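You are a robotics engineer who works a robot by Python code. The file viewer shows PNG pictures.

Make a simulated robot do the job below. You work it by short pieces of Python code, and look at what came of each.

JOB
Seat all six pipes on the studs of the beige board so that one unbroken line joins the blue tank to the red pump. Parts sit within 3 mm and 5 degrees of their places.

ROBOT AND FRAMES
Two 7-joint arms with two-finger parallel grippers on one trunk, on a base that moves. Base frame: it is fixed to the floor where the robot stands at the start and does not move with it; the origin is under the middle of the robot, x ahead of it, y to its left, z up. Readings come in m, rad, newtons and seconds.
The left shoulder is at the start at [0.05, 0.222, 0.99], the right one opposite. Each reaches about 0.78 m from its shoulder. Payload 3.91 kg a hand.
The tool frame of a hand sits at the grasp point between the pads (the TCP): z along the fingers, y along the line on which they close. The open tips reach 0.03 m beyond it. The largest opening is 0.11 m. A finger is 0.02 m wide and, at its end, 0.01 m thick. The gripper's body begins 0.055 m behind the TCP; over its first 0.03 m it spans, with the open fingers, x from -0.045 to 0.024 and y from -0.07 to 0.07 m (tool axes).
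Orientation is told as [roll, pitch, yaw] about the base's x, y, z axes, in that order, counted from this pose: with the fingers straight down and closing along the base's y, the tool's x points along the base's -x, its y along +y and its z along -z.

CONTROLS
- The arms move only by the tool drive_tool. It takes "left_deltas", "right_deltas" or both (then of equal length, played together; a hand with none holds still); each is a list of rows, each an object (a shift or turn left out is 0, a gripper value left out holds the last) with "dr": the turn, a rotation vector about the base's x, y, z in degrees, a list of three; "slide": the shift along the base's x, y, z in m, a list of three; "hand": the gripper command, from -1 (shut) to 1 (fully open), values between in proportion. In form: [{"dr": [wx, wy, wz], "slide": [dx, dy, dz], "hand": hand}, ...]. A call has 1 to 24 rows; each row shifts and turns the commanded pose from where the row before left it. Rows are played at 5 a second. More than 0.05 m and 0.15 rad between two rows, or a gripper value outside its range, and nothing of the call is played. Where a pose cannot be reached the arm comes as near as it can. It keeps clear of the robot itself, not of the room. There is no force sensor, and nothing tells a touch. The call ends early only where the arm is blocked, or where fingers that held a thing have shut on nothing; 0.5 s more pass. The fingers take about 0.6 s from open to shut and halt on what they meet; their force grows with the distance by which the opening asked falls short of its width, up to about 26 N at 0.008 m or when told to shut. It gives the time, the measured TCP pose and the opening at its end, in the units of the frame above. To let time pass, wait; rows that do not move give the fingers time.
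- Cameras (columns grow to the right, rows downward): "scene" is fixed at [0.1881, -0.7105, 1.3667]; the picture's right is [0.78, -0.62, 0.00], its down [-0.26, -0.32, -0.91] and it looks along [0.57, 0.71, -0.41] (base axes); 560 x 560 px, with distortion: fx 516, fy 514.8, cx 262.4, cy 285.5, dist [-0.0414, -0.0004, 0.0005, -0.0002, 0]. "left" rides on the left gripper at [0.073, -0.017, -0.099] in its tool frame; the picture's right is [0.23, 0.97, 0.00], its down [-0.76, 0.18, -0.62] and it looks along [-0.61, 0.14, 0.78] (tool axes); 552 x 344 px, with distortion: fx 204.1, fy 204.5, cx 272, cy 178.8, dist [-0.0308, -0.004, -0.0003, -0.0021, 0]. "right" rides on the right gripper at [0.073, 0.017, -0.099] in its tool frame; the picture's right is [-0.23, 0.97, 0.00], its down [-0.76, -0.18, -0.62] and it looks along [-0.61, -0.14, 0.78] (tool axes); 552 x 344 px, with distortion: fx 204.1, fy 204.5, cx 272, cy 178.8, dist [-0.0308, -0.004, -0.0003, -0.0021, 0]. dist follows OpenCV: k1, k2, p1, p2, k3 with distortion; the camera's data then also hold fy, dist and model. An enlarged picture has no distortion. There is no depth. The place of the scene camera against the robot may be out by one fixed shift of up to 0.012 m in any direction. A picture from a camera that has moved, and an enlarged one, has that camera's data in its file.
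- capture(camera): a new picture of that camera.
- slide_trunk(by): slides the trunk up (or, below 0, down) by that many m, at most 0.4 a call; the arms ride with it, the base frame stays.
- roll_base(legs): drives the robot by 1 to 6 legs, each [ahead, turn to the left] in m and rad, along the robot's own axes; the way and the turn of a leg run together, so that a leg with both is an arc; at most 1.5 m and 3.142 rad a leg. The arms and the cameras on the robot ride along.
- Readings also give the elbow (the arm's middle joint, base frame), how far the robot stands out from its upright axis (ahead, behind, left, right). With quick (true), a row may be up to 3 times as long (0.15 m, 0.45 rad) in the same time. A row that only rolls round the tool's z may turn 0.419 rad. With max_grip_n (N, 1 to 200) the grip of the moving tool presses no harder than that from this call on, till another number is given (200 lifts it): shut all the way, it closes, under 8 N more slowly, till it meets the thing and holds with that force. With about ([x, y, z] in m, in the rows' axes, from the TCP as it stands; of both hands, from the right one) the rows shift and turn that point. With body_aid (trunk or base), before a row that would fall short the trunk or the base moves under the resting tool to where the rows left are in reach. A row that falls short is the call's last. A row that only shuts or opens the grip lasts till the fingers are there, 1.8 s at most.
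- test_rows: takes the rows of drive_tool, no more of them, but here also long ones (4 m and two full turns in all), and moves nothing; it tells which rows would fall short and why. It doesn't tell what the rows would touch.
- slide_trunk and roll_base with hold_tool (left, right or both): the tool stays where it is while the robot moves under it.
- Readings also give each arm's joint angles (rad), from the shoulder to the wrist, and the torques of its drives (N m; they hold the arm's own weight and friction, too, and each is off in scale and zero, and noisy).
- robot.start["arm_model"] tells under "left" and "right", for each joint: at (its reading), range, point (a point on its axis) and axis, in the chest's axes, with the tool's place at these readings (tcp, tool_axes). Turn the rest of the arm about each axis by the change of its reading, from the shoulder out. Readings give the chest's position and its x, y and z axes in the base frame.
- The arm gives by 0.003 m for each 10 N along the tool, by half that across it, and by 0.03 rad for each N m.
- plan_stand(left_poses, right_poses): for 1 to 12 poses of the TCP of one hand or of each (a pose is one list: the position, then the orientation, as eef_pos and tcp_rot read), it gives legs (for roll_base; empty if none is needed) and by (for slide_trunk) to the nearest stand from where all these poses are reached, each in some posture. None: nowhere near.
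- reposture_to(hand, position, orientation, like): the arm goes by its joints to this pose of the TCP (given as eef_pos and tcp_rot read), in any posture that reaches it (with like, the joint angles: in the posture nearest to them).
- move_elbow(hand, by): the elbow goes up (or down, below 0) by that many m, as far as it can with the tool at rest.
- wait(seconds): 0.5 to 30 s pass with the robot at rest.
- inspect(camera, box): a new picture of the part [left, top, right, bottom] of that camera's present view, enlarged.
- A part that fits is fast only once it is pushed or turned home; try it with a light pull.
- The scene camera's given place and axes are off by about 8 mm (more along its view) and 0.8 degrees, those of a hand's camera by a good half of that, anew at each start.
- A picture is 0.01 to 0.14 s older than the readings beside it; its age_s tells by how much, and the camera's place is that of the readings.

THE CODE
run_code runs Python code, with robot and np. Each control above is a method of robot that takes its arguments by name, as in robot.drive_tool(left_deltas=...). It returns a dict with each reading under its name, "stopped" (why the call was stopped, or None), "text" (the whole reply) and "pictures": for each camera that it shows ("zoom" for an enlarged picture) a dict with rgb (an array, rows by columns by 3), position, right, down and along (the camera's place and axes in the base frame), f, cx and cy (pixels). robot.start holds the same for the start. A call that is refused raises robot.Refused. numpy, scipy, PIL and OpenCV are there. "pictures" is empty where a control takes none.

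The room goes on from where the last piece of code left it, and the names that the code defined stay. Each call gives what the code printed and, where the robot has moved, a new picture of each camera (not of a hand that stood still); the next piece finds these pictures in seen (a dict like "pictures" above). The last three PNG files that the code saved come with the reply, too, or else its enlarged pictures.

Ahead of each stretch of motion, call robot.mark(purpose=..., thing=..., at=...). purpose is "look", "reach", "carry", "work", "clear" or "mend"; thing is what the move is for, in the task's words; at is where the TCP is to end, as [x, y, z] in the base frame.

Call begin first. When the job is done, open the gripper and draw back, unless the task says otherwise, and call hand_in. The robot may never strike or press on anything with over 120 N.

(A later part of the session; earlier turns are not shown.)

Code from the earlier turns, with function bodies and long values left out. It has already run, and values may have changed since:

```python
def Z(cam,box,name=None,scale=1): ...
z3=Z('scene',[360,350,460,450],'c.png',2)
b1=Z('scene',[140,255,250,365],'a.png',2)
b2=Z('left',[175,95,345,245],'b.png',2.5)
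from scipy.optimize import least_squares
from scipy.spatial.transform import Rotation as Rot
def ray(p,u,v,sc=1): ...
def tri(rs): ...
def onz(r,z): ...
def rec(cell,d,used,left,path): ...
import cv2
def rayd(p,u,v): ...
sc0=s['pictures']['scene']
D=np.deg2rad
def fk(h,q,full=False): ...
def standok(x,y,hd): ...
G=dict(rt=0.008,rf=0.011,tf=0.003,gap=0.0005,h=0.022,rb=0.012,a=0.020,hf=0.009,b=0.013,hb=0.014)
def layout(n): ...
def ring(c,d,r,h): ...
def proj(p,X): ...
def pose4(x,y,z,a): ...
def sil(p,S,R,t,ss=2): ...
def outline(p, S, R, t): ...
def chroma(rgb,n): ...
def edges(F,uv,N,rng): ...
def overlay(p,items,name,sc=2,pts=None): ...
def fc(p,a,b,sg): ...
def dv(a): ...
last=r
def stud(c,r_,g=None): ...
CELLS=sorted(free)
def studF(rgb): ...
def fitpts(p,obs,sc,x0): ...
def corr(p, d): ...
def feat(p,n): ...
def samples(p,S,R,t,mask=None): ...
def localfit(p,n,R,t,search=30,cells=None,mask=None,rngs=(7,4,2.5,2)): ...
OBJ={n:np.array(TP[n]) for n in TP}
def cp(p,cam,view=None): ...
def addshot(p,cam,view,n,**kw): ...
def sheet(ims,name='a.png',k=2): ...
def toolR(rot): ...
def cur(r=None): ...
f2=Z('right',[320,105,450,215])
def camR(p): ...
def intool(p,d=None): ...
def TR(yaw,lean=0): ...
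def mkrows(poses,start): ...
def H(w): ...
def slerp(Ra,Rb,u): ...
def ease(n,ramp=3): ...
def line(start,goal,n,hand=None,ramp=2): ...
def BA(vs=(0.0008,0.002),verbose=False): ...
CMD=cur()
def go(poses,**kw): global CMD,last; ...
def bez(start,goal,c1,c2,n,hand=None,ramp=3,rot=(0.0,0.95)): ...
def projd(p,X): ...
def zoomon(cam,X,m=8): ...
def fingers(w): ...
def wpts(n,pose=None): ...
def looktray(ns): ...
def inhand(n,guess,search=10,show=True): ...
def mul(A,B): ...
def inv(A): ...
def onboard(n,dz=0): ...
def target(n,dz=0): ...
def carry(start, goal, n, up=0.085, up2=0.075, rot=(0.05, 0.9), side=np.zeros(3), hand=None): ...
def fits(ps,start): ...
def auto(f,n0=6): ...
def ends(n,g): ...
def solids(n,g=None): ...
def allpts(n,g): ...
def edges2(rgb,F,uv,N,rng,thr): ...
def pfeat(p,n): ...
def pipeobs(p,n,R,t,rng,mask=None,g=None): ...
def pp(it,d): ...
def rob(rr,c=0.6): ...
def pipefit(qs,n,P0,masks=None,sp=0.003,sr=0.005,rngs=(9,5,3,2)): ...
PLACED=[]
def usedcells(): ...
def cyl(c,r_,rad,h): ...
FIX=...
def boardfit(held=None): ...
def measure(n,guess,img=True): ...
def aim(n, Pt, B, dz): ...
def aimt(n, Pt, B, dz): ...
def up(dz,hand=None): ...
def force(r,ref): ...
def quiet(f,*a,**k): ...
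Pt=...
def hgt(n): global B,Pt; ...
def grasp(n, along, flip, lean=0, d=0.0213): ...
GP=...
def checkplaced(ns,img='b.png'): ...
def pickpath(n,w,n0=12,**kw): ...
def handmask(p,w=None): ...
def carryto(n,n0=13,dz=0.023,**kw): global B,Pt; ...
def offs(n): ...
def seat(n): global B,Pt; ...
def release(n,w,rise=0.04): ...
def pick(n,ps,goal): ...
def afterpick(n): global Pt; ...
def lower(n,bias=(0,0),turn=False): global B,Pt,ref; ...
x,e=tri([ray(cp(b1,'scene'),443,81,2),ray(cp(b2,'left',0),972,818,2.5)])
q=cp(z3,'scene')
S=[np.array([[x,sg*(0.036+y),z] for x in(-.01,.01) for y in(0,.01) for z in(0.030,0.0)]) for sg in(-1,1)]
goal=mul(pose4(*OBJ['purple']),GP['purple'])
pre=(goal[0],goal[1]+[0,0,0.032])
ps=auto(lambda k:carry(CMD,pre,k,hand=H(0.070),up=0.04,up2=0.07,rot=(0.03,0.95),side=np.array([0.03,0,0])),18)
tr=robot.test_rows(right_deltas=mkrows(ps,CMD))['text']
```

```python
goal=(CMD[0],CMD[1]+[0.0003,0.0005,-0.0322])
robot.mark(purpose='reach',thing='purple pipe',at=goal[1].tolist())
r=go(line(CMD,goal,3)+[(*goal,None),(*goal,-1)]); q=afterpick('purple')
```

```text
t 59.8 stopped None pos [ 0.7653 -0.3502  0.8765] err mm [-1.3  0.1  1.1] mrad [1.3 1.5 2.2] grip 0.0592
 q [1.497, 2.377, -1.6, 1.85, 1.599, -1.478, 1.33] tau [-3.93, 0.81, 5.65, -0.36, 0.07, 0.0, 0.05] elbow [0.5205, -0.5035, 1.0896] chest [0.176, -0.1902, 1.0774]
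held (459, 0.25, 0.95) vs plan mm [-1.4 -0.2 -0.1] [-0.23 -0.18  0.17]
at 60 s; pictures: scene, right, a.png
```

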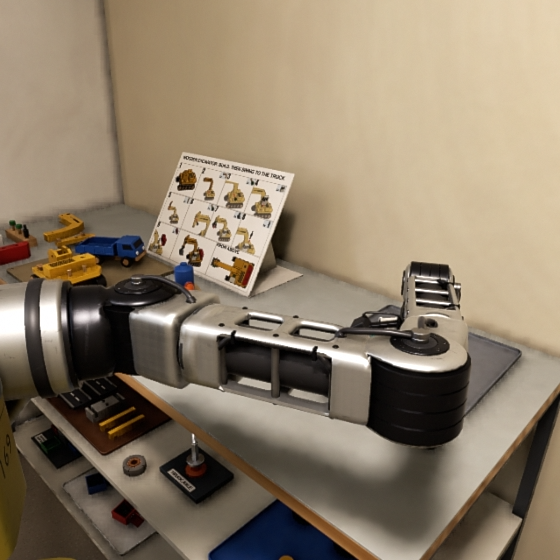

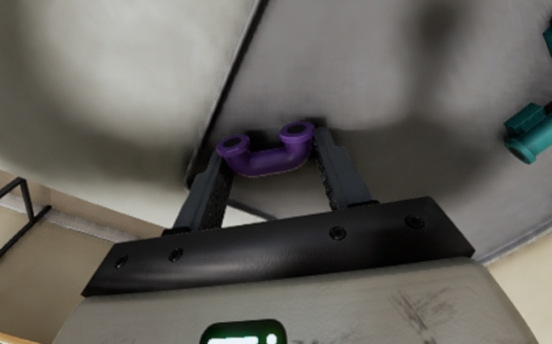

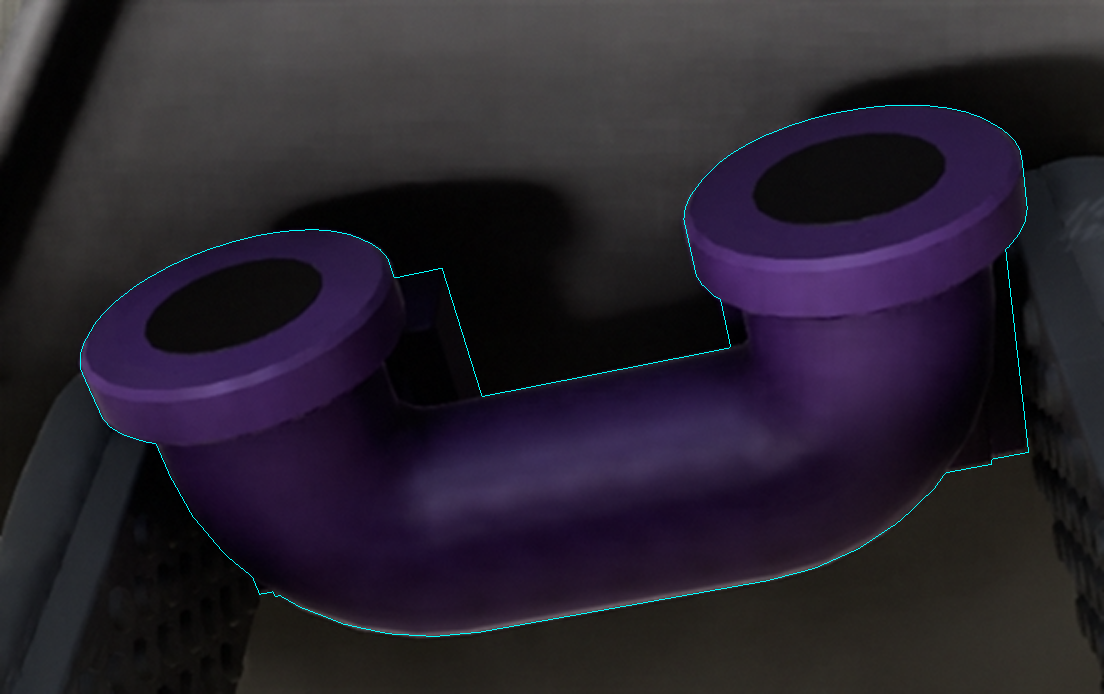

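```python
POFF={'orange':(0.25,-0.3,0),'green':(-0.2,-0.45,0.4),'yellow':(-0.05,-0.4,0.5)}
def placedpose(n): R,t=onboard(n); return R,t+np.array(POFF.get(n,(0,0,0)))/1000
def boardfit(held=None,usepipes=None):
    B0=mul(inv(cur()),pose4(*OBJ['board'])); full=robot.capture(camera='right')['pictures']['right']; ft=intool(full)
    occ={'hand':fingers(last['right_grip_width'])+[X@B0[0].T+B0[1] for X in FIX]}
    for n in PLACED: R,t=mul(B0,onboard(n)); occ[n]=[X@R.T+t for X in solids(n)]
    if held: occ['held']=[X@held[1][0].T+held[1][1] for X in solids(held[0])]
    def om(q,skip=None,k=21): return cv2.dilate(sil(q,[X for a in occ if a!=skip for X in occ[a] if ((X-ft['position'])@ft['along']).min()>0.01],np.eye(3),np.zeros(3),1),np.ones((k,k),np.uint8))
    sh=[]
    for k in CELLS:
        if k in usedcells(): continue
        X=stud(*k)@B0[0].T+B0[1]; uv=projd(ft,X)
        if uv.min()<3 or uv[:,0].max()>548 or uv[:,1].max()>300: continue
        c=uv.mean(0); l=np.clip(c[0]-46,0,552-92); tp_=np.clip(c[1]-29,0,344-58); q=intool(Z('right',[l,tp_,l+92,tp_+58]))
        m=om(q); s_=sil(q,[stud(*k)],*B0,1)>0
        if s_.sum()==0 or (m[s_]>0).mean()>0.3: continue
        sh.append((k,q,m))
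    pp_=[]
    if usepipes or (usepipes is None and len(sh)<5):
        for n in PLACED:
            uv=projd(ft,np.concatenate(occ[n]))
            if (uv[:,1]>3).mean()<0.3: continue
            q=intool(Z('right',[max(0,uv[:,0].min()-6),max(0,uv[:,1].min()-6),min(552,uv[:,0].max()+6),min(344,uv[:,1].max()+6)])); pp_.append((n,q,om(q,n,13)))
    x=np.array([-0.001,0,0.0005,0,0,0]); c0=np.array([0,0,0.04])
    def ps(x): dR=Rot.from_rotvec(x[3:]).as_matrix(); return dR@B0[0],dR@(B0[1]-c0)+c0+x[:3]
    for rng in (16,8,4,2.5):
        ob=[]; R,t=ps(x)
        for k,q,m in sh:
            X,N=samples(q,[stud(*k)],R,t,m); f=cv2.GaussianBlur(q['rgb'].astype(np.float32),(0,0),0.7); F=(f[...,0]-f[...,1])/(f.sum(2)+30)*2-np.log(f[...,1]+20)*0.2
            e,ok=edges2(q['rgb'],F,proj(q,X@R.T+t),N,rng,0.08); ob.append((q,X[ok],N[ok],e[ok],1.0))
        for n,q,m in pp_:
            Pn=placedpose(n); I,J,W_,N,e=pipeobs(q,n,*mul((R,t),Pn),max(rng*0.7,3),m); A=allpts(n,G)@Pn[0].T+Pn[1]; ob.append((q,A[I]*(1-W_[:,None])+A[J]*W_[:,None],N,e,0.5))
        ob=[o for o in ob if len(o[1])]
        def raw(x): R,t=ps(x); return np.concatenate([w*((proj(q,X@R.T+t)-e)*N).sum(1) for q,X,N,e,w in ob])
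        x=least_squares(lambda x:np.r_[rob(raw(x),0.3*rng),x[:3]/0.001,x[3:]/0.001],x,x_scale=0.001).x
    rr=raw(x); print('board fit',[k for k,_,_ in sh+pp_],[len(o[1]) for o in ob],round(float(np.median(abs(rr))),2),'d',(x*1000).round(2))
    return ps(x)
carryto('purple',20,dz=0.025,up=0.085,up2=0.075,rot=(0.05,0.93),side=np.array([0.03,0,0]))
```

```text
[[0.767, -0.35, 0.883], [0.767, -0.344, 0.901], [0.765, -0.323, 0.922], [0.761, -0.287, 0.938], [0.754, -0.25, 0.948], [0.747, -0.212, 0.956], [0.74, -0.174, 0.961], [0.731, -0.136, 0.965], [0.722, -0.098, 0.968], [0.713, -0.06, 0.971], [0.704, -0.023, 0.972], [0.694, 0.015, 0.972], [0.683, 0.053, 0.972], [0.672, 0.091, 0.97], [0.66, 0.128, 0.967], [0.648, 0.164, 0.961], [0.635, 0.2, 0.95], [0.626, 0.222, 0.934], [0.623, 0.228, 0.917], [0.623, 0.228, 0.911]]
every row is in reach
t 64.2 stopped None pos [0.6227 0.2289 0.911 ] err mm [0.1 0.6 0.4] mrad [ 1.  -0.2  1.8] grip 0.0592
 q [1.454, 0.586, -1.271, 1.154, 1.382, -1.744, 0.353] tau [16.25, 0.82, 5.23, 1.23, 0.07, 0.03, 0.09] elbow [0.6396, -0.0571, 1.0546] chest [0.1764, -0.1901, 1.0788]
pipe fit (514, 0.24, 0.95) [-0.16 -0.02  0.24  1.07  4.29  0.9 ]
board fit [(1, 0), 'orange', 'green', 'yellow'] [65, 304, 223, 281] 0.24 d [-1.2  -0.43  1.55  0.86 -0.9   0.73]
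  foot offset (c,r,z) mm [ 0.52 -0.45 26.58]
  foot offset (c,r,z) mm [ 0.46 -0.45 26.73]
  turn deg [-0.22 -0.06 -0.08]
at 64 s; pictures: scene, right, a.png
```

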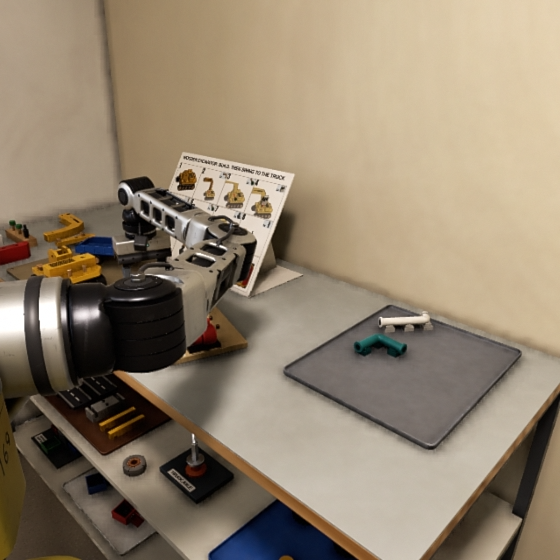

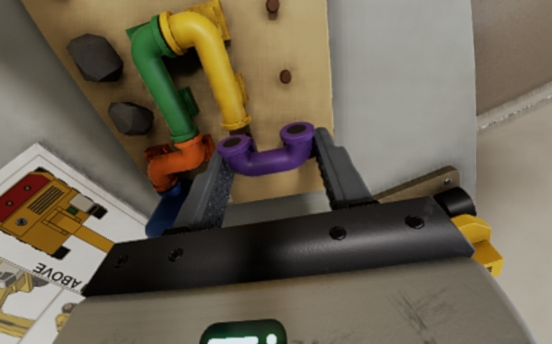

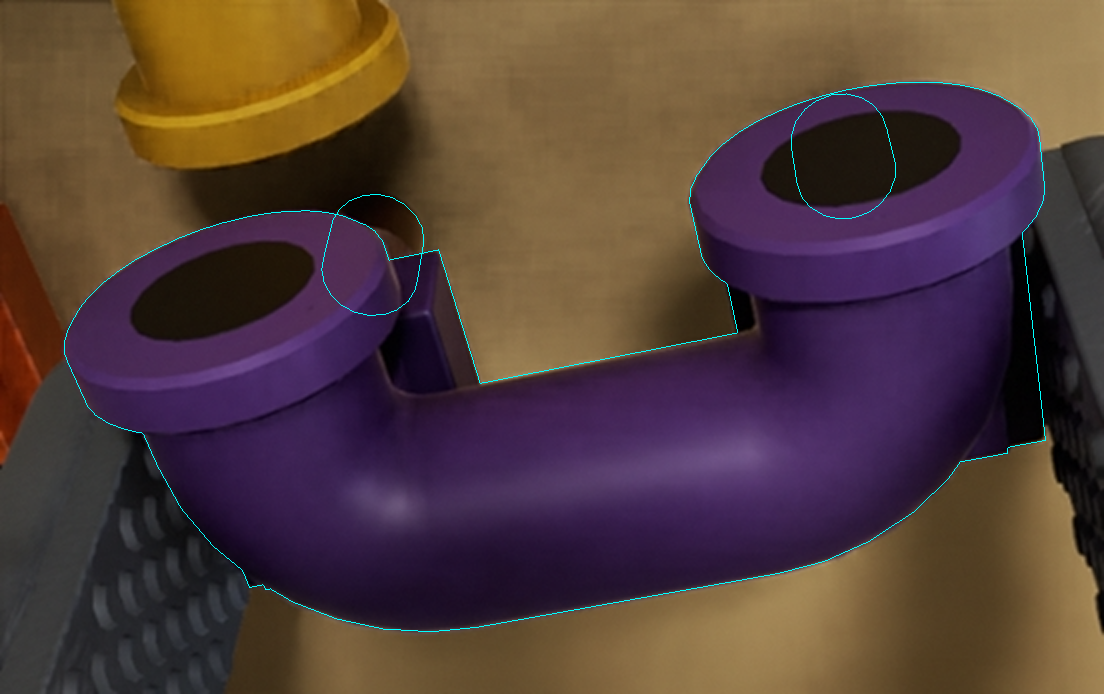

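```python
lower('purple',(-0.8,-0.3))
if abs(offs('purple')[:,:2]).max()<1.7 and not last['stopped']: seat('purple')
```

```text
t 65.0 stopped None pos [0.6227 0.2292 0.8948] err mm [-0.4 -0.3  1.3] mrad [ 0.  -0.   0.8] grip 0.0592
 q [1.447, 0.592, -1.316, 1.15, 1.4, -1.696, 0.353] tau [16.11, 0.89, 5.35, 1.15, -0.08, -0.1, 0.09] elbow [0.6407, -0.0548, 1.0524] chest [0.1751, -0.1895, 1.0791]
pipe fit (464, 0.27, 0.9) [-0.02 -0.01  0.05  0.44  1.09  0.16]
board fit [(1, 0), 'orange', 'green', 'yellow'] [72, 271, 205, 263] 0.25 d [-0.69  0.06  0.73  1.13 -1.09  0.47]
  foot offset (c,r,z) mm [-0.23 -0.01  9.51]
  foot offset (c,r,z) mm [-0.34 -0.    9.65]
  turn deg [-0.21 -0.19 -0.16]
t 66.0 stopped None pos [0.6236 0.2291 0.8852] err mm [ 0.5 -0.2  4.3] mrad [ 2.9 -0.7  0.8] grip 0.0592
 q [1.426, 0.595, -1.314, 1.157, 1.389, -1.677, 0.354] tau [11.63, 0.35, 3.52, 1.11, 0.34, -0.18, 0.11] elbow [0.6426, -0.0572, 1.0452] chest [0.1748, -0.1898, 1.0793]
pipe fit (421, 0.35, 0.84) [ 0.03  0.02 -0.06 -0.85  0.5  -0.04]
board fit [(1, 0), 'orange', 'green', 'yellow'] [80, 233, 180, 260] 0.26 d [-1.68 -0.99  1.07  0.51 -0.68  0.53]
  foot offset (c,r,z) mm [ 0.6  -0.2   0.29]
  foot offset (c,r,z) mm [ 0.49 -0.2   0.45]
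  turn deg [-0.22 -0.02 -0.16]
force -8.3
at 66 s; pictures: scene, right, a.png
```

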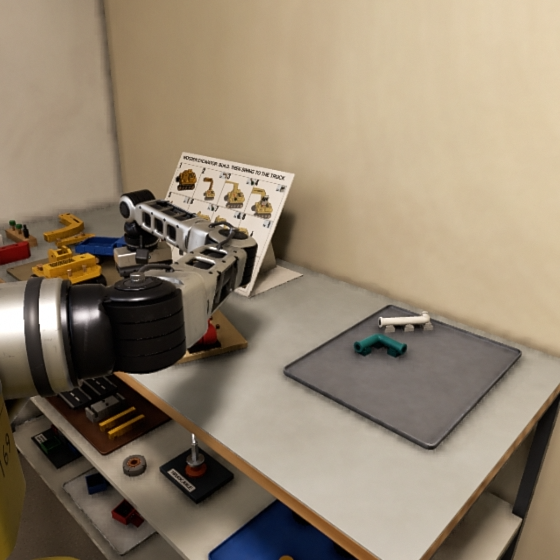

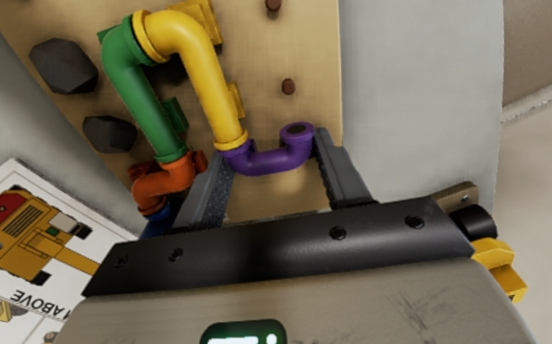

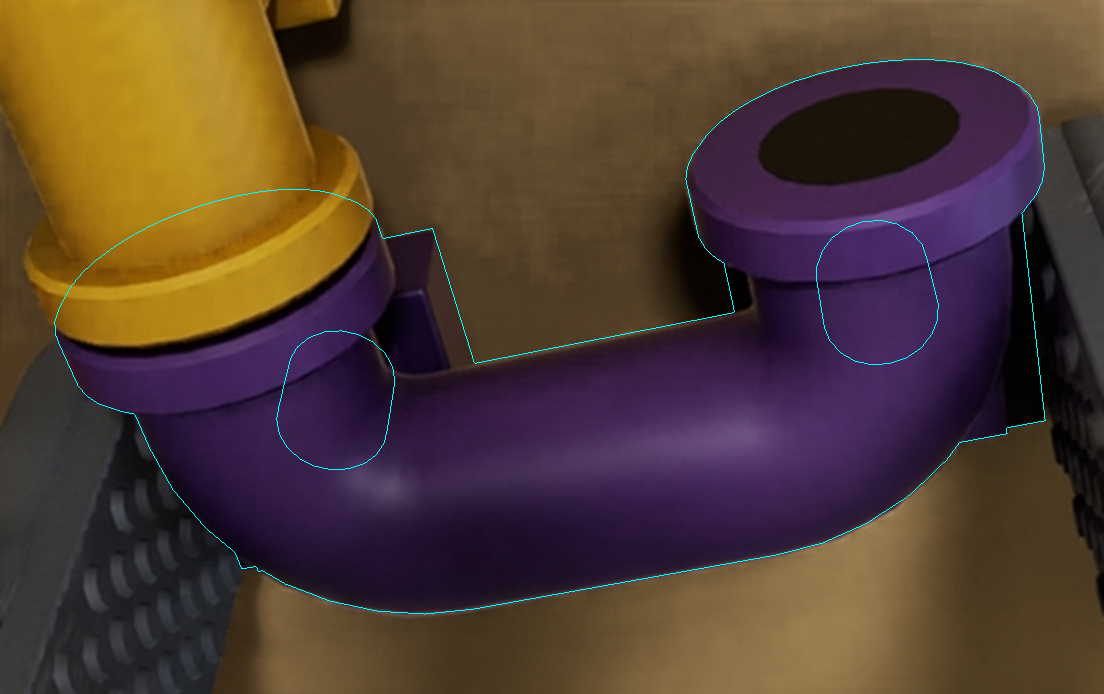

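```python
release('purple',0.067,0.045); POFF['purple']=(0.5,-0.2,0.3); checkplaced(['orange','green','yellow','purple'])
print('wall foot',[onz(rayd(cp(sc0,'scene'),*uv),0.841).round(3).tolist() for uv in [(330,276),(440,316),(550,356)]])
GP['white']=grasp('white',[0.04,0],180,-9,0.0228)
ps,goal=pickpath('white',0.04,18,up=0.045,up2=0.115,rot=(0.1,0.82),side=np.array([-0.01,-0.04,0]))
print(np.array([p[1] for p in ps]).round(3).tolist()); print(robot.test_rows(right_deltas=mkrows(ps,CMD))['text'])
g2=mul(target('white',0.023),GP['white']); p2=carry(goal,g2,14,0.08,0.07)
print(robot.test_rows(right_deltas=mkrows(ps[1::2]+[(*goal,None)]+p2,CMD))['text'])
```

```text
t 66.5 stopped None pos [0.6235 0.229  0.8852] err mm [ 0.4 -0.3  8.3] mrad [ 4.6 -2.1 -0.2] grip 0.0592
 q [1.426, 0.595, -1.314, 1.157, 1.388, -1.677, 0.354] tau [8.09, -1.4, 2.01, 0.81, 0.48, 0.23, 0.11] elbow [0.6428, -0.0575, 1.0486] chest [0.1756, -0.1899, 1.0785]
press -14.9
t 67.8 stopped None pos [0.6227 0.2284 0.9273] err mm [-0.4 -0.9 -0.6] mrad [ 2.7 -1.7 -0.2] grip 0.0673
 q [1.496, 0.586, -1.279, 1.15, 1.408, -1.768, 0.356] tau [16.95, 0.05, 5.09, 0.84, 0.1, -0.09, 0.11] elbow [0.6384, -0.0554, 1.0641] chest [0.1758, -0.1895, 1.079]
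board fit [(1, 0), 'orange', 'green', 'yellow', 'purple'] [62, 288, 212, 262, 414] 0.18 d [-0.86 -0.5   2.68 -0.2  -0.05  2.82]
orange (326, 0.27, 0.91) [[0.4, -0.7, 0.7], [0.5, -0.7, 0.5]] [-0.2  0.  -0.2]
green (257, 0.18, 0.91) [[-0.3, -0.4, 0.3], [-0.3, -0.5, 0.5]] [ 0.1 -0.3 -0.1]
yellow (321, 0.22, 0.98) [[-0.1, -0.3, 0.4], [-0.1, -0.4, 0.5]] [ 0.1 -0.2 -0.1]
purple (440, 0.34, 0.81) [[0.4, -0.2, 0.2], [0.4, -0.2, 0.1]] [ 0.2 -0.2  0.1]
wall foot [[1.07, 0.116, 0.841], [1.098, -0.186, 0.841], [1.119, -0.412, 0.841]]
[[0.624, 0.227, 0.936], [0.632, 0.213, 0.948], [0.648, 0.188, 0.957], [0.672, 0.155, 0.965], [0.697, 0.122, 0.971], [0.723, 0.09, 0.976], [0.749, 0.058, 0.98], [0.776, 0.027, 0.982], [0.804, -0.004, 0.984], [0.832, -0.035, 0.984], [0.86, -0.065, 0.983], [0.889, -0.094, 0.98], [0.919, -0.123, 0.974], [0.948, -0.149, 0.962], [0.975, -0.17, 0.938], [0.986, -0.177, 0.911], [0.988, -0.178, 0.892], [0.988, -0.178, 0.885]]
every row is in reach
every row is in reach
at 68 s; pictures: scene, right, b.png
```

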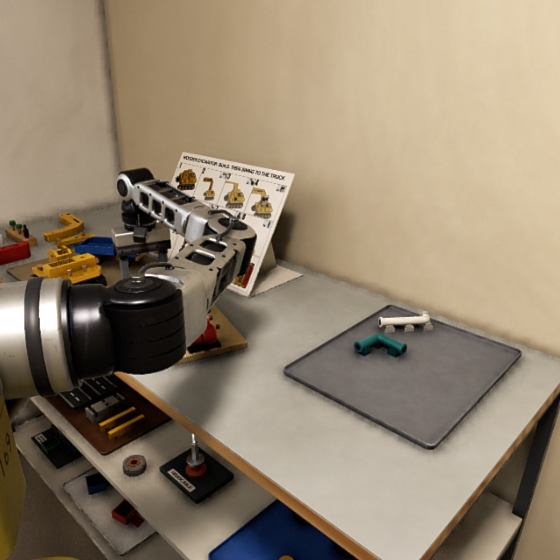

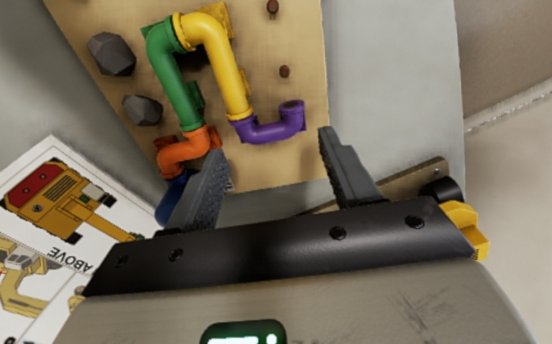

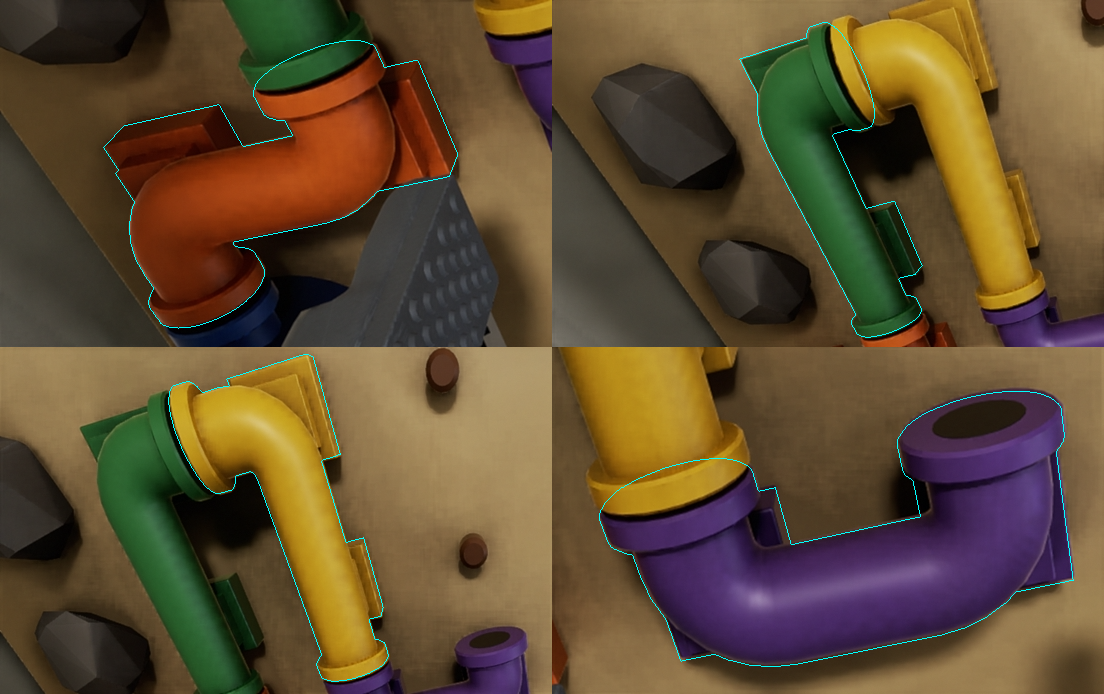

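```python
pick('white',ps,goal)
```

```text
t 71.8 stopped None pos [ 0.9878 -0.179   0.8848] err mm [-0.5 -1.4  0.2] mrad [-0.5 -0.8  2.5] grip 0.0401
 q [1.408, 1.353, -1.347, 0.653, 1.361, -1.503, -2.103] tau [7.31, 2.95, 3.55, 0.41, -0.07, 0.13, 0.01] elbow [0.6951, -0.2707, 1.0727] chest [0.176, -0.1897, 1.0799]
held (279, 0.14, 0.99) vs plan mm [ 0.1 -0.4 -0.7] [ 0.11 -0.13  0.24]
t 72.3 stopped None pos [ 0.9878 -0.179   0.8848] err mm [-0.5 -1.4  0.2] mrad [-0.5 -0.8  2.5] grip 0.0146
 q [1.408, 1.353, -1.347, 0.653, 1.361, -1.503, -2.103] tau [7.64, 2.57, 3.27, 0.29, -0.19, 0.05, 0.03] elbow [0.6961, -0.2689, 1.0739] chest [0.176, -0.1897, 1.0799]
held (210, 0.13, 1.0) vs plan mm [-0.  -0.6 -0.2] [ 0.17 -0.    0.35]
at 72 s; pictures: scene, right, a.png
```

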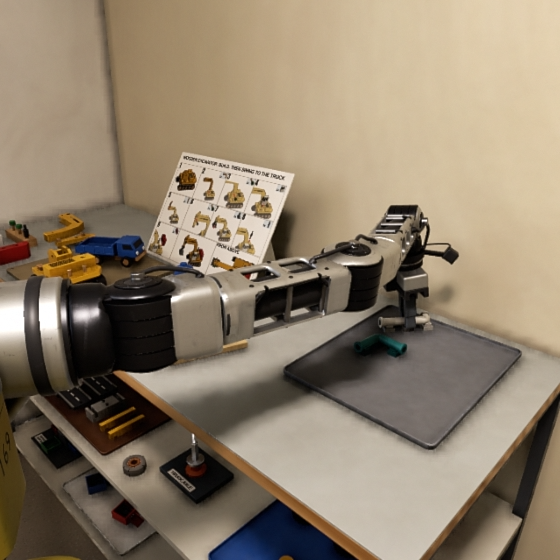

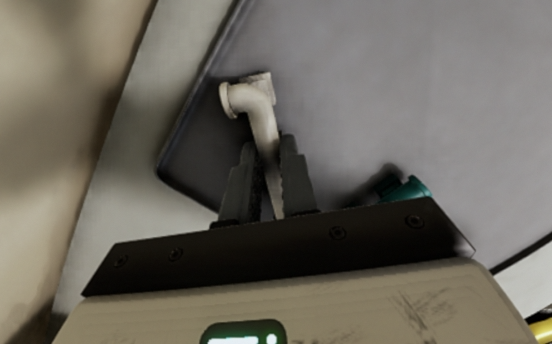

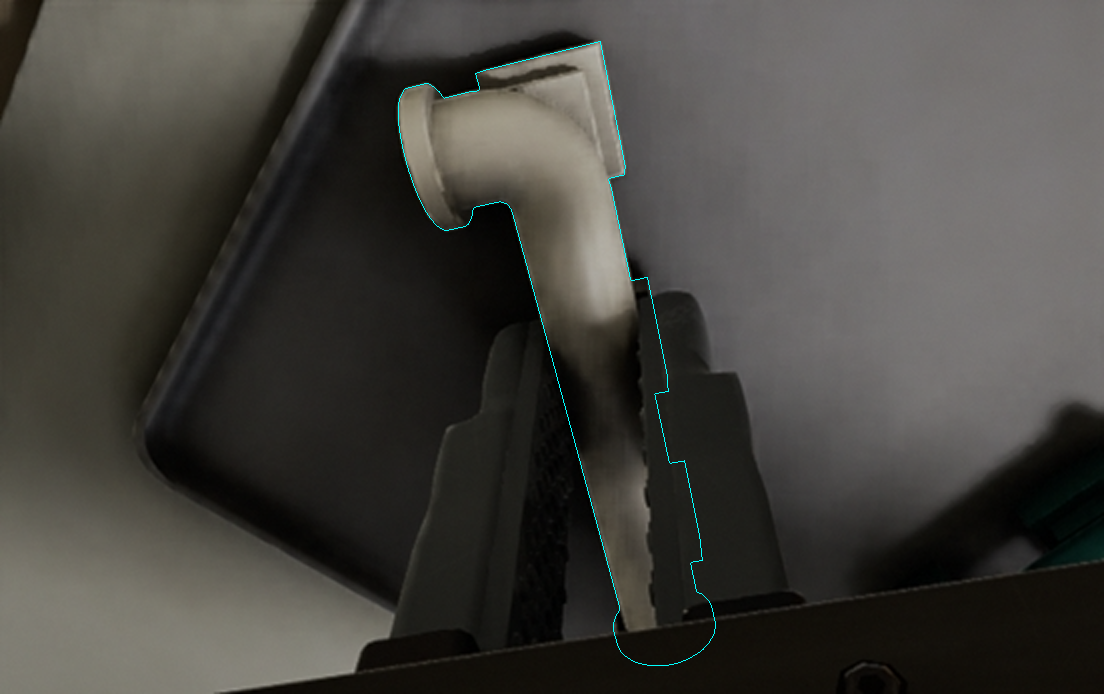

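```python
def pfeat(p,n):
    if n=='white':
        f=cv2.GaussianBlur(p['rgb'].astype(np.float32),(0,0),0.7); return 0.5*(f[...,2]-f[...,0])/(f[...,0]+15)+np.log(f[...,2]+20)/6
    return chroma(p['rgb'],n)
carryto('white',18,dz=0.025,up=0.085,up2=0.08,rot=(0.1,0.85))
```

```text
[[0.988, -0.177, 0.893], [0.984, -0.174, 0.911], [0.967, -0.16, 0.933], [0.94, -0.137, 0.95], [0.91, -0.113, 0.961], [0.88, -0.088, 0.969], [0.85, -0.062, 0.975], [0.82, -0.037, 0.979], [0.789, -0.011, 0.982], [0.758, 0.014, 0.984], [0.728, 0.04, 0.984], [0.697, 0.065, 0.983], [0.667, 0.091, 0.981], [0.636, 0.116, 0.975], [0.607, 0.14, 0.963], [0.59, 0.155, 0.944], [0.586, 0.158, 0.927], [0.586, 0.158, 0.92]]
every row is in reach
t 76.4 stopped None pos [0.5831 0.1566 0.9213] err mm [-2.4 -1.8  1.6] mrad [-2.1 -0.5 -1. ] grip 0.0146
 q [1.649, 0.737, -1.592, 1.468, 1.71, -1.744, 0.562] tau [14.5, -0.15, 5.75, -0.57, 0.13, -0.15, 0.07] elbow [0.6628, -0.0905, 1.0987] chest [0.176, -0.1897, 1.0797]
pipe fit (212, 0.18, 0.95) [-0.28 -0.03  0.6  -0.34  1.17  0.5 ]
board fit [(3, 1), (3, 2), (3, 3), (4, 1), (4, 2), (4, 3)] [58, 60, 64, 68, 70, 73] 0.16 d [-0.07 -0.29  1.52 -0.1  -0.22  0.52]
  foot offset (c,r,z) mm [ 2.01 -1.9  27.34]
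  foot offset (c,r,z) mm [ 2.01 -2.17 27.47]
  foot offset (c,r,z) mm [ 2.   -2.44 27.6 ]
  turn deg [ 0.26 -0.19 -0.38]
at 76 s; pictures: scene, right, a.png
```

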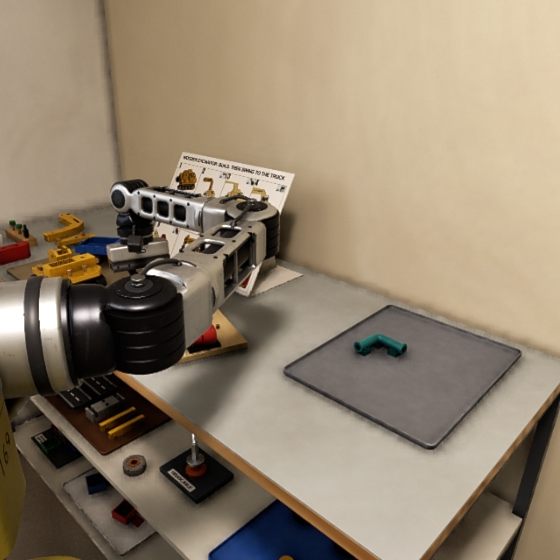

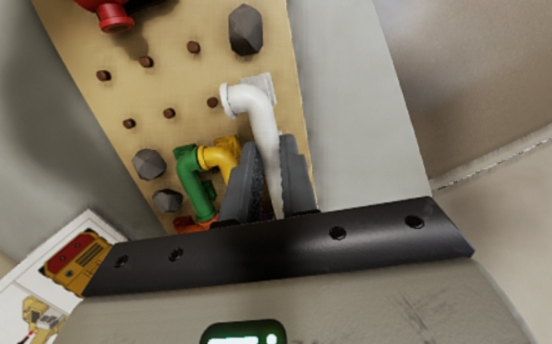

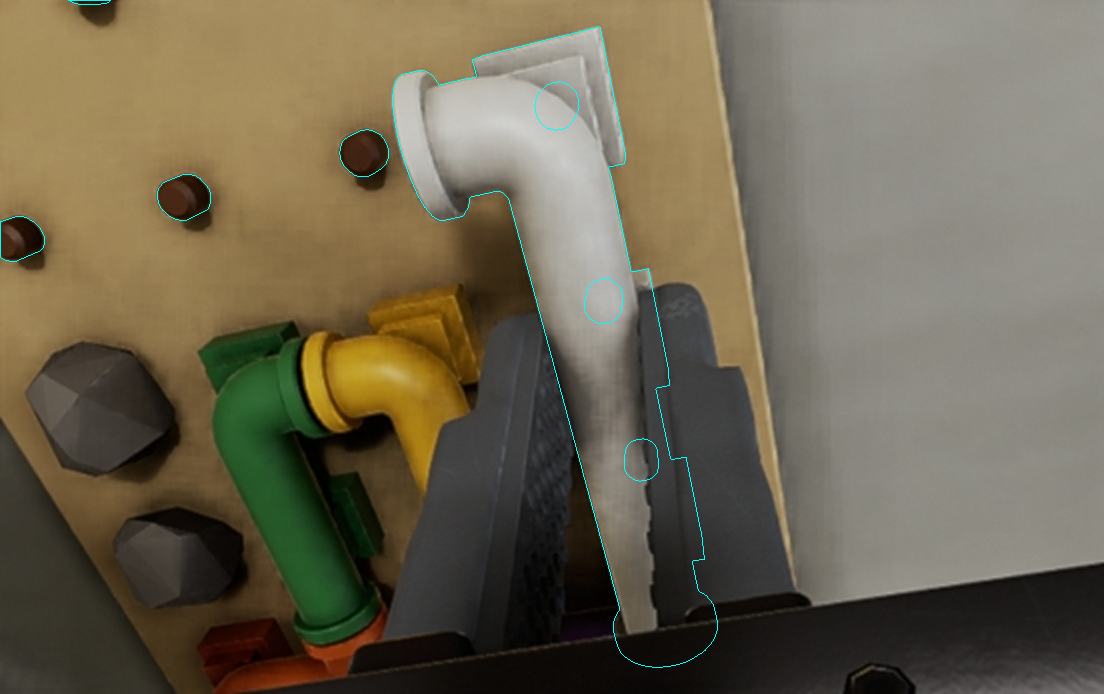

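```python
def aim(n,Pt,B,dz):
    R,t=aimt(n,Pt,B,dz); yw=Rot.from_matrix(mul(inv(B),Pt)[0]@onboard(n)[0].T).as_rotvec()[2]
    return Rot.from_euler('z',-yw).as_matrix()@R,t
lower('white',(1.0,-0.6),turn=True)
if abs(offs('white')[:,:2]).max()<1.7 and not last['stopped']: seat('white')
```

```text
t 77.3 stopped None pos [0.5842 0.1577 0.9025] err mm [-3.1 -1.3  0.8] mrad [-0.9  0.2  1.1] grip 0.0146
 q [1.614, 0.737, -1.599, 1.463, 1.684, -1.71, 0.543] tau [14.75, -0.27, 5.59, -0.11, 0.05, -0.12, 0.12] elbow [0.6623, -0.0915, 1.0892] chest [0.176, -0.1898, 1.0797]
pipe fit (208, 0.14, 0.98) [-0.01  0.01 -0.28  0.26  0.34 -0.34]
board fit [(3, 1), (3, 2), (3, 3), (4, 1), (4, 2), (4, 3)] [65, 70, 72, 83, 84, 81] 0.19 d [ 0.08  1.13  1.65 -1.22 -0.73  0.31]
  foot offset (c,r,z) mm [ 0.42 -0.06  8.92]
  foot offset (c,r,z) mm [0.42 0.04 9.04]
  foot offset (c,r,z) mm [0.42 0.14 9.17]
  turn deg [ 0.28 -0.18  0.14]
t 78.2 stopped None pos [0.5855 0.1595 0.8949] err mm [-1.8  0.1  5.2] mrad [-0.9  0.2  1.1] grip 0.0146
 q [1.595, 0.735, -1.602, 1.457, 1.672, -1.696, 0.538] tau [10.44, -0.79, 3.8, -0.59, -0.11, 0.26, 0.03] elbow [0.6619, -0.0891, 1.0843] chest [0.1756, -0.1902, 1.0799]
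pipe fit (211, 0.2, 0.96) [-0.05 -0.03  0.19  3.12  2.31  0.12]
board fit [(3, 1), (3, 2), (3, 3), (4, 1), (4, 2), (4, 3)] [67, 74, 75, 87, 91, 88] 0.22 d [-1.19  0.35  0.69 -2.13 -0.14  0.5 ]
  foot offset (c,r,z) mm [-0.2   0.09  0.25]
  foot offset (c,r,z) mm [-0.2   0.21  0.45]
  foot offset (c,r,z) mm [-0.21  0.34  0.64]
  turn deg [ 0.51 -0.28  0.18]
force -8.9
at 78 s; pictures: scene, right, a.png
```

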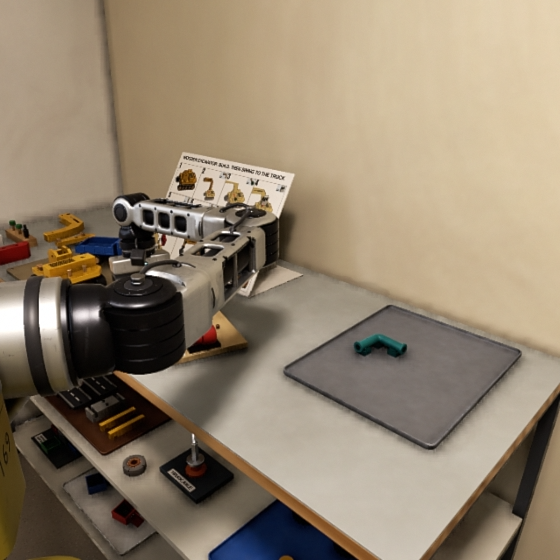

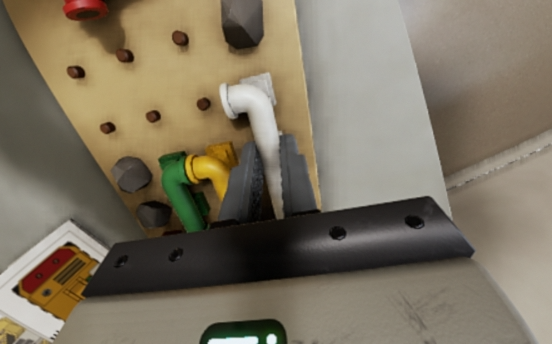

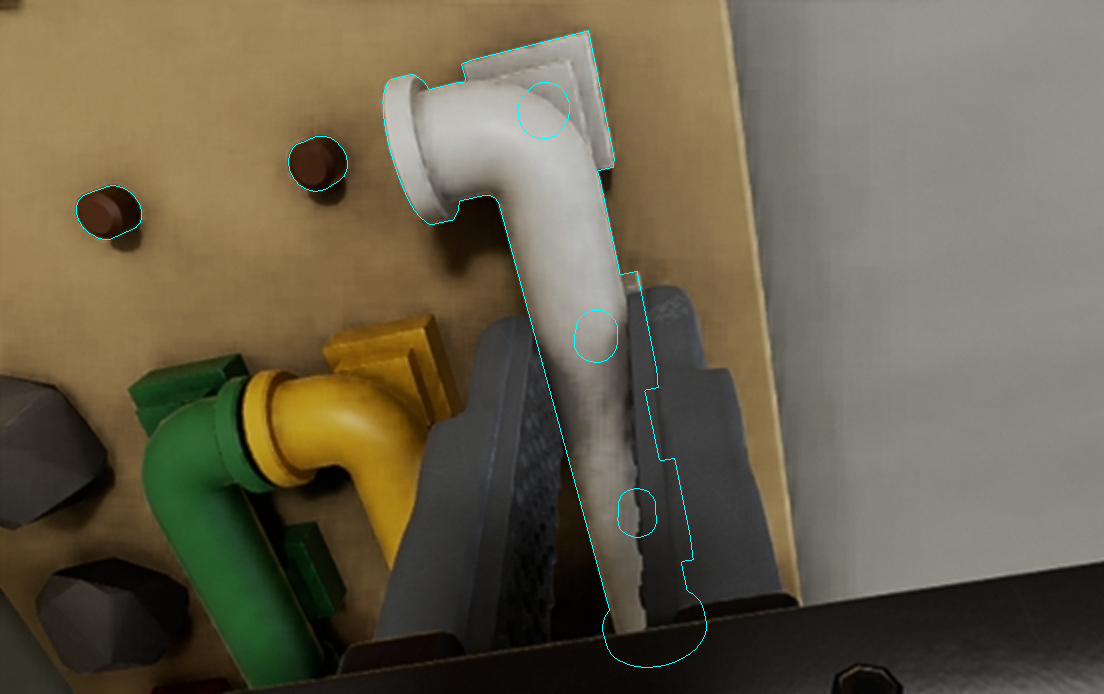

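```python
release('white',0.025); POFF['white']=(-0.2,0.2,0.3); checkplaced(['white'])
ps,goal=pickpath('teal',0.038,16,up=0.055,up2=0.11,rot=(0.1,0.8),side=np.array([0.02,0.01,0]))
print(np.array([p[1] for p in ps]).round(3).tolist()); tr=robot.test_rows(right_deltas=mkrows(ps,CMD))['text']; print(tr)
if tr.startswith('every') and not last['stopped']: pick('teal',ps,goal)
```

```text
t 78.7 stopped None pos [0.5855 0.1595 0.8949] err mm [-1.8  0.1  9.2] mrad [-0.9  0.2  1.1] grip 0.0146
 q [1.593, 0.731, -1.6, 1.45, 1.672, -1.696, 0.534] tau [8.3, -0.43, 2.3, -0.32, -0.69, 1.04, 0.08] elbow [0.6619, -0.0891, 1.0843] chest [0.1731, -0.1912, 1.0793]
press -14.0
t 80.2 stopped None pos [0.5864 0.1586 0.9337] err mm [-0.9 -0.8  2. ] mrad [-0.9  0.2  1.1] grip 0.0244
 q [1.672, 0.733, -1.593, 1.452, 1.723, -1.761, 0.543] tau [14.24, -0.39, 5.71, -0.7, 0.1, -0.23, 0.01] elbow [0.6603, -0.0884, 1.1031] chest [0.1751, -0.1895, 1.0803]
board fit [(3, 1), (3, 2), (3, 3), (4, 1), (4, 2), (4, 3)] [54, 56, 59, 64, 68, 68] 0.14 d [-0.66 -0.41 -0.04 -0.5  -0.34  0.24]
white (272, 0.19, 1.0) [[-0.3, -0.4, 0.8], [-0.3, -0.1, 0.8], [-0.3, 0.2, 0.9]] [-0.1 -0.1  0.4]
[[0.588, 0.159, 0.94], [0.598, 0.15, 0.956], [0.621, 0.129, 0.968], [0.65, 0.099, 0.977], [0.679, 0.068, 0.982], [0.707, 0.036, 0.986], [0.735, 0.004, 0.987], [0.763, -0.029, 0.987], [0.79, -0.062, 0.986], [0.816, -0.095, 0.982], [0.842, -0.129, 0.974], [0.866, -0.162, 0.962], [0.885, -0.191, 0.938], [0.892, -0.204, 0.91], [0.894, -0.206, 0.891], [0.894, -0.207, 0.883]]
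every row is in reach
t 83.9 stopped None pos [ 0.8923 -0.2074  0.8847] err mm [-1.3 -0.8  1.3] mrad [-4.   1.9  2.3] grip 0.0377
 q [1.717, 1.737, -1.7, 1.276, 1.543, -1.583, -0.887] tau [4.02, -1.53, 5.77, -0.06, -0.02, 0.0, 0.06] elbow [0.6611, -0.3745, 1.0718] chest [0.1751, -0.1895, 1.08]
held (345, 0.32, 0.97) vs plan mm [-1.1 -1.1  1.3] [-0.16  0.21  0.26]
t 84.4 stopped None pos [ 0.8923 -0.2076  0.8846] err mm [-1.3 -1.   1.2] mrad [-4.   1.9  0.3] grip 0.0143
 q [1.717, 1.737, -1.7, 1.276, 1.543, -1.581, -0.887] tau [3.85, -1.89, 5.41, -0.05, 0.04, -0.03, 0.05] elbow [0.6611, -0.3745, 1.0718] chest [0.1751, -0.1895, 1.08]
held (326, 0.28, 0.93) vs plan mm [-1.3 -0.4  1.2] [-0.13 -0.11  0.09]
at 84 s; pictures: scene, right, b.png, a.png
```

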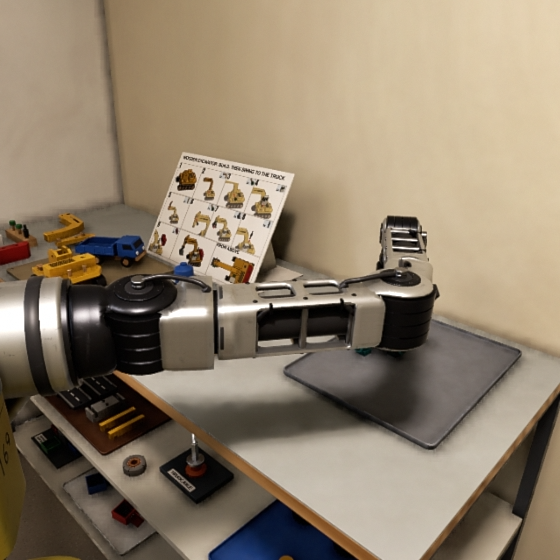

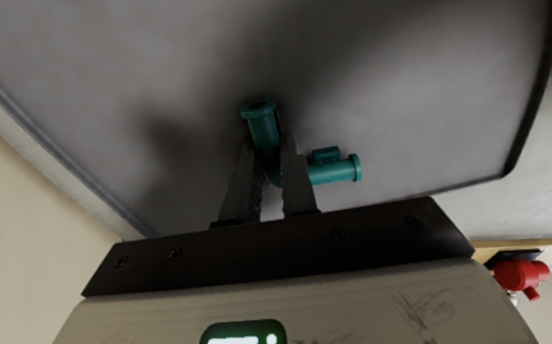

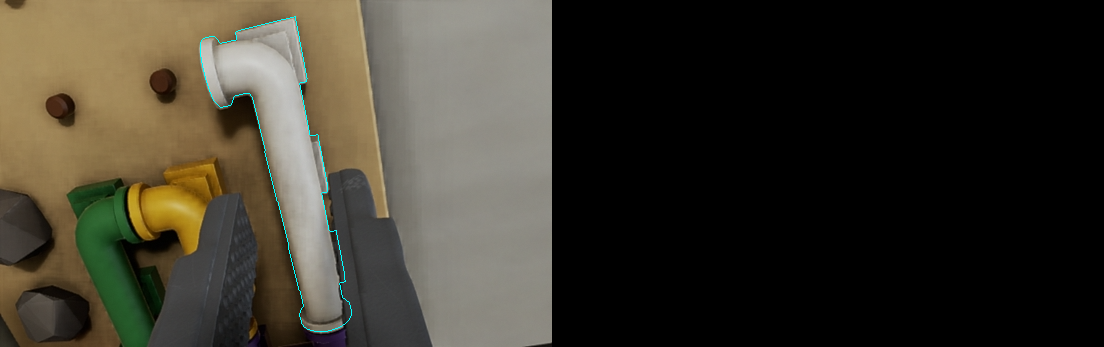

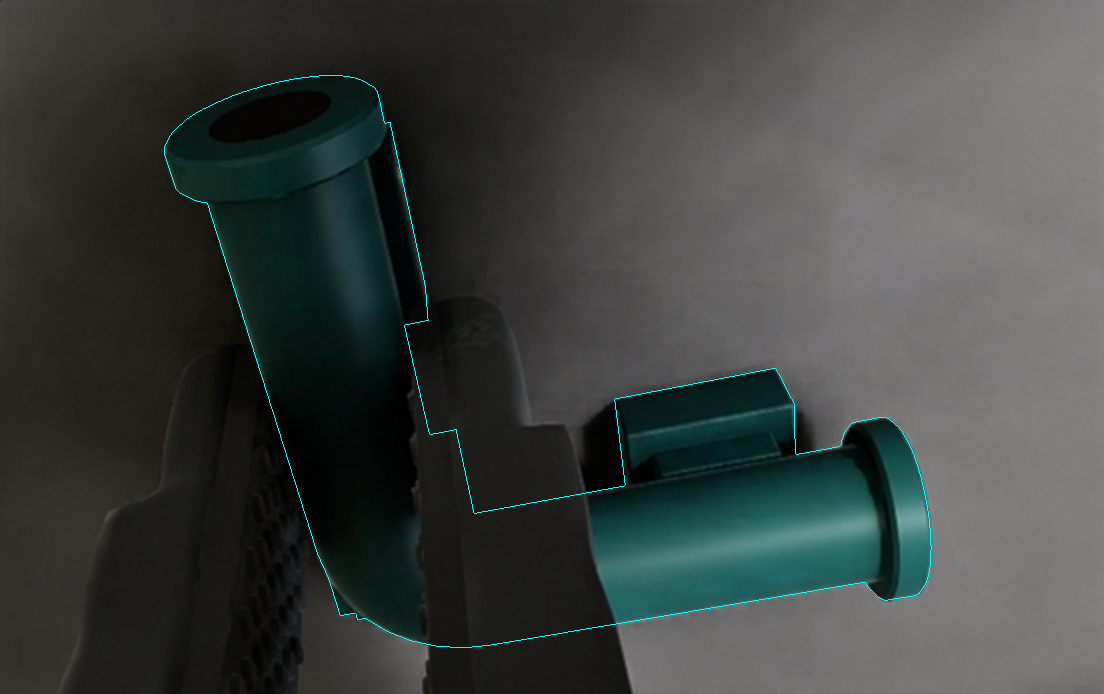

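```python
kw=dict(up=0.08,up2=0.075,rot=(0.1,0.85),side=np.array([0.015,0.03,0]))
g2=mul(target('teal',0.026),inv(Pt)); dm=[]
for R,t,_ in carry(CMD,g2,60,**kw):
    X=wpts('teal',mul((R,t),Pt)); dh=np.hypot(X[:,0]-0.633,X[:,1]-0.009)
    dm.append(min(np.hypot(np.maximum(dh-0.022,0),np.maximum(X[:,2]-0.897,0)).min(),np.hypot(np.maximum(dh-0.007,0),np.maximum(X[:,2]-0.906,0)).min()))
print(np.round(np.array(dm[30:])*1000))
if min(dm)>0.007: carryto('teal',15,dz=0.026,**kw)
```

```text
[90. 85. 80. 76. 72. 69. 65. 61. 58. 55. 53. 51. 50. 50. 50. 50. 45. 42.
 38. 35. 32. 29. 25. 23. 19. 14. 10. 10. 10. 10.]
[[0.894, -0.206, 0.891], [0.892, -0.202, 0.908], [0.883, -0.185, 0.93], [0.865, -0.157, 0.948], [0.845, -0.128, 0.96], [0.823, -0.098, 0.968], [0.799, -0.069, 0.974], [0.775, -0.041, 0.978], [0.749, -0.013, 0.98], [0.723, 0.014, 0.979], [0.696, 0.04, 0.975], [0.668, 0.062, 0.964], [0.652, 0.073, 0.944], [0.648, 0.074, 0.927], [0.648, 0.074, 0.921]]
every row is in reach
t 87.8 stopped None pos [0.6475 0.0741 0.9214] err mm [-0.5 -0.1  0.5] mrad [ 1.  -0.2 -0.2] grip 0.0143
 q [1.669, 1.148, -1.59, 1.801, 1.625, -1.628, 0.473] tau [10.87, -0.07, 5.78, -0.01, -0.08, 0.03, -0.01] elbow [0.6964, -0.2102, 1.0952] chest [0.1751, -0.1895, 1.0802]
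pipe fit (356, 0.27, 0.82) [-0.1   0.07  0.02 -0.74 -2.53 -1.22]
board fit [(3, 1), (4, 1), (4, 3), 'orange', 'green', 'yellow', 'purple', 'white'] [33, 60, 59, 25, 47, 169] 0.22 d [-0.61 -0.78  0.48 -0.94 -0.41  0.59]
  foot offset (c,r,z) mm [ 0.6  -1.33 27.04]
  foot offset (c,r,z) mm [ 0.6  -1.33 26.96]
  foot offset (c,r,z) mm [ 0.6  -1.33 26.76]
  turn deg [-0.12  0.29  0.01]
at 88 s; pictures: scene, right, a.png
```

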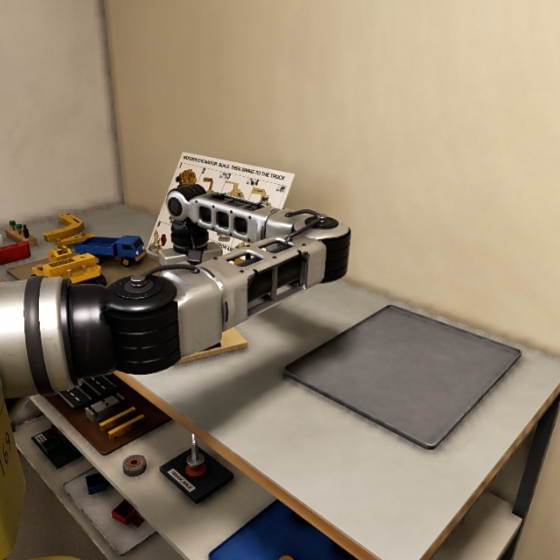

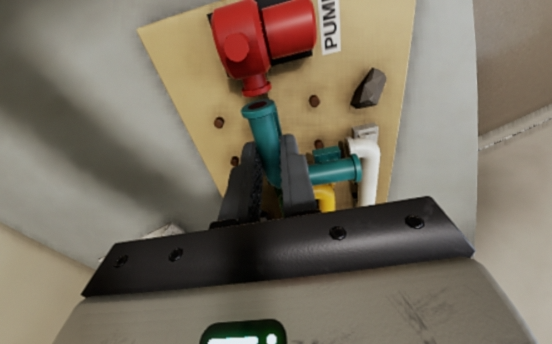

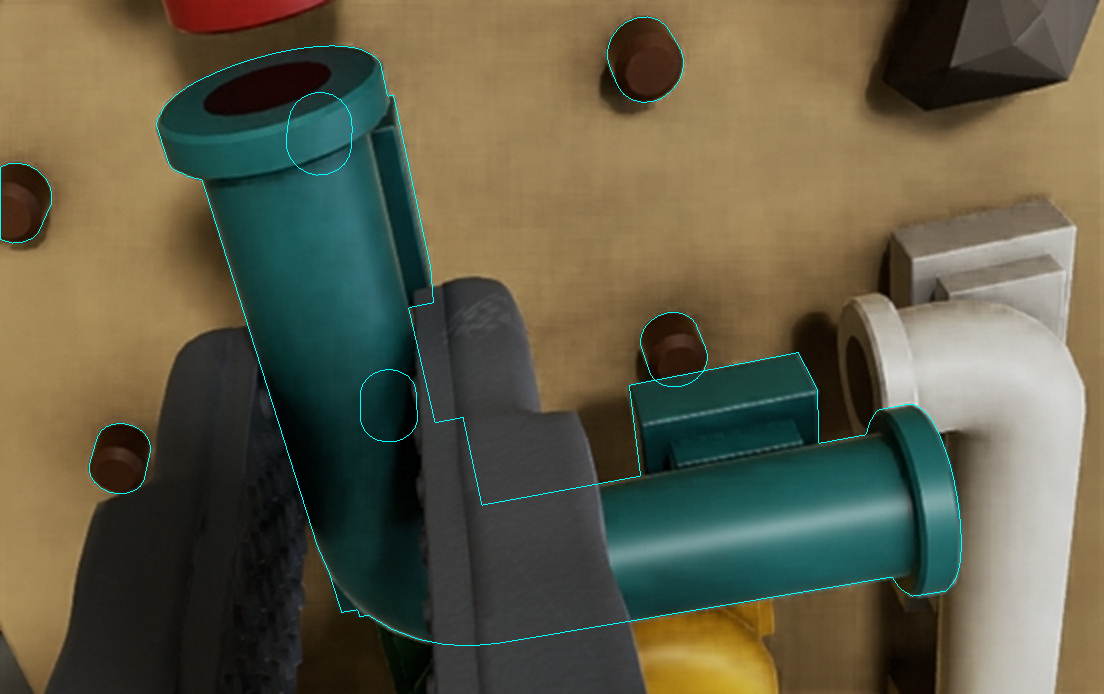

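```python
lower('teal',(-0.8,0.3))
if abs(offs('teal')[:,:2]).max()<1.7 and not last['stopped']: seat('teal')
```

```text
t 88.7 stopped None pos [0.6495 0.0751 0.9037] err mm [-0.4 -0.1  0.2] mrad [ 3.1  0.3 -0.2] grip 0.0143
 q [1.632, 1.152, -1.6, 1.796, 1.599, -1.588, 0.463] tau [11.1, 0.22, 5.73, -0.03, -0.03, -0.01, 0.04] elbow [0.6971, -0.2097, 1.0908] chest [0.1751, -0.1895, 1.0802]
pipe fit (321, 0.34, 0.86) [ 0.05 -0.   -0.35 10.53 -4.7   0.68]
board fit [(4, 1), (4, 3), 'orange', 'green', 'yellow', 'purple', 'white'] [68, 66, 23, 37, 141] 0.19 d [-1.08  0.14  0.86 -1.37 -0.62  1.08]
  foot offset (c,r,z) mm [-0.47  1.46  9.92]
  foot offset (c,r,z) mm [-0.47  1.46 10.24]
  foot offset (c,r,z) mm [-0.47  1.46  9.78]
  turn deg [ 0.45  0.66 -0.  ]
t 89.8 stopped None pos [0.6484 0.0756 0.8952] err mm [0.1 0.5 4.7] mrad [ 2.7 -1.7 -0.2] grip 0.0143
 q [1.611, 1.152, -1.607, 1.801, 1.585, -1.566, 0.469] tau [7.79, -0.09, 4.19, 0.74, 0.4, 0.11, 0.12] elbow [0.6984, -0.2117, 1.0865] chest [0.1749, -0.1897, 1.0803]
pipe fit (309, 0.4, 0.81) [-0.22  0.03  0.29  0.37 -1.17 -3.37]
board fit [(4, 1), (4, 3), 'orange', 'green', 'yellow', 'purple', 'white'] [74, 71, 34, 53, 133] 0.13 d [-2.   -0.38 -0.14 -0.3  -0.32  0.55]
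  foot offset (c,r,z) mm [ 0.03 -0.22  0.11]
  foot offset (c,r,z) mm [-0.08 -0.23  0.48]
  foot offset (c,r,z) mm [-0.08 -0.11 -0.04]
  turn deg [0.53 0.74 0.16]
force -7.3
at 90 s; pictures: scene, right, a.png
```

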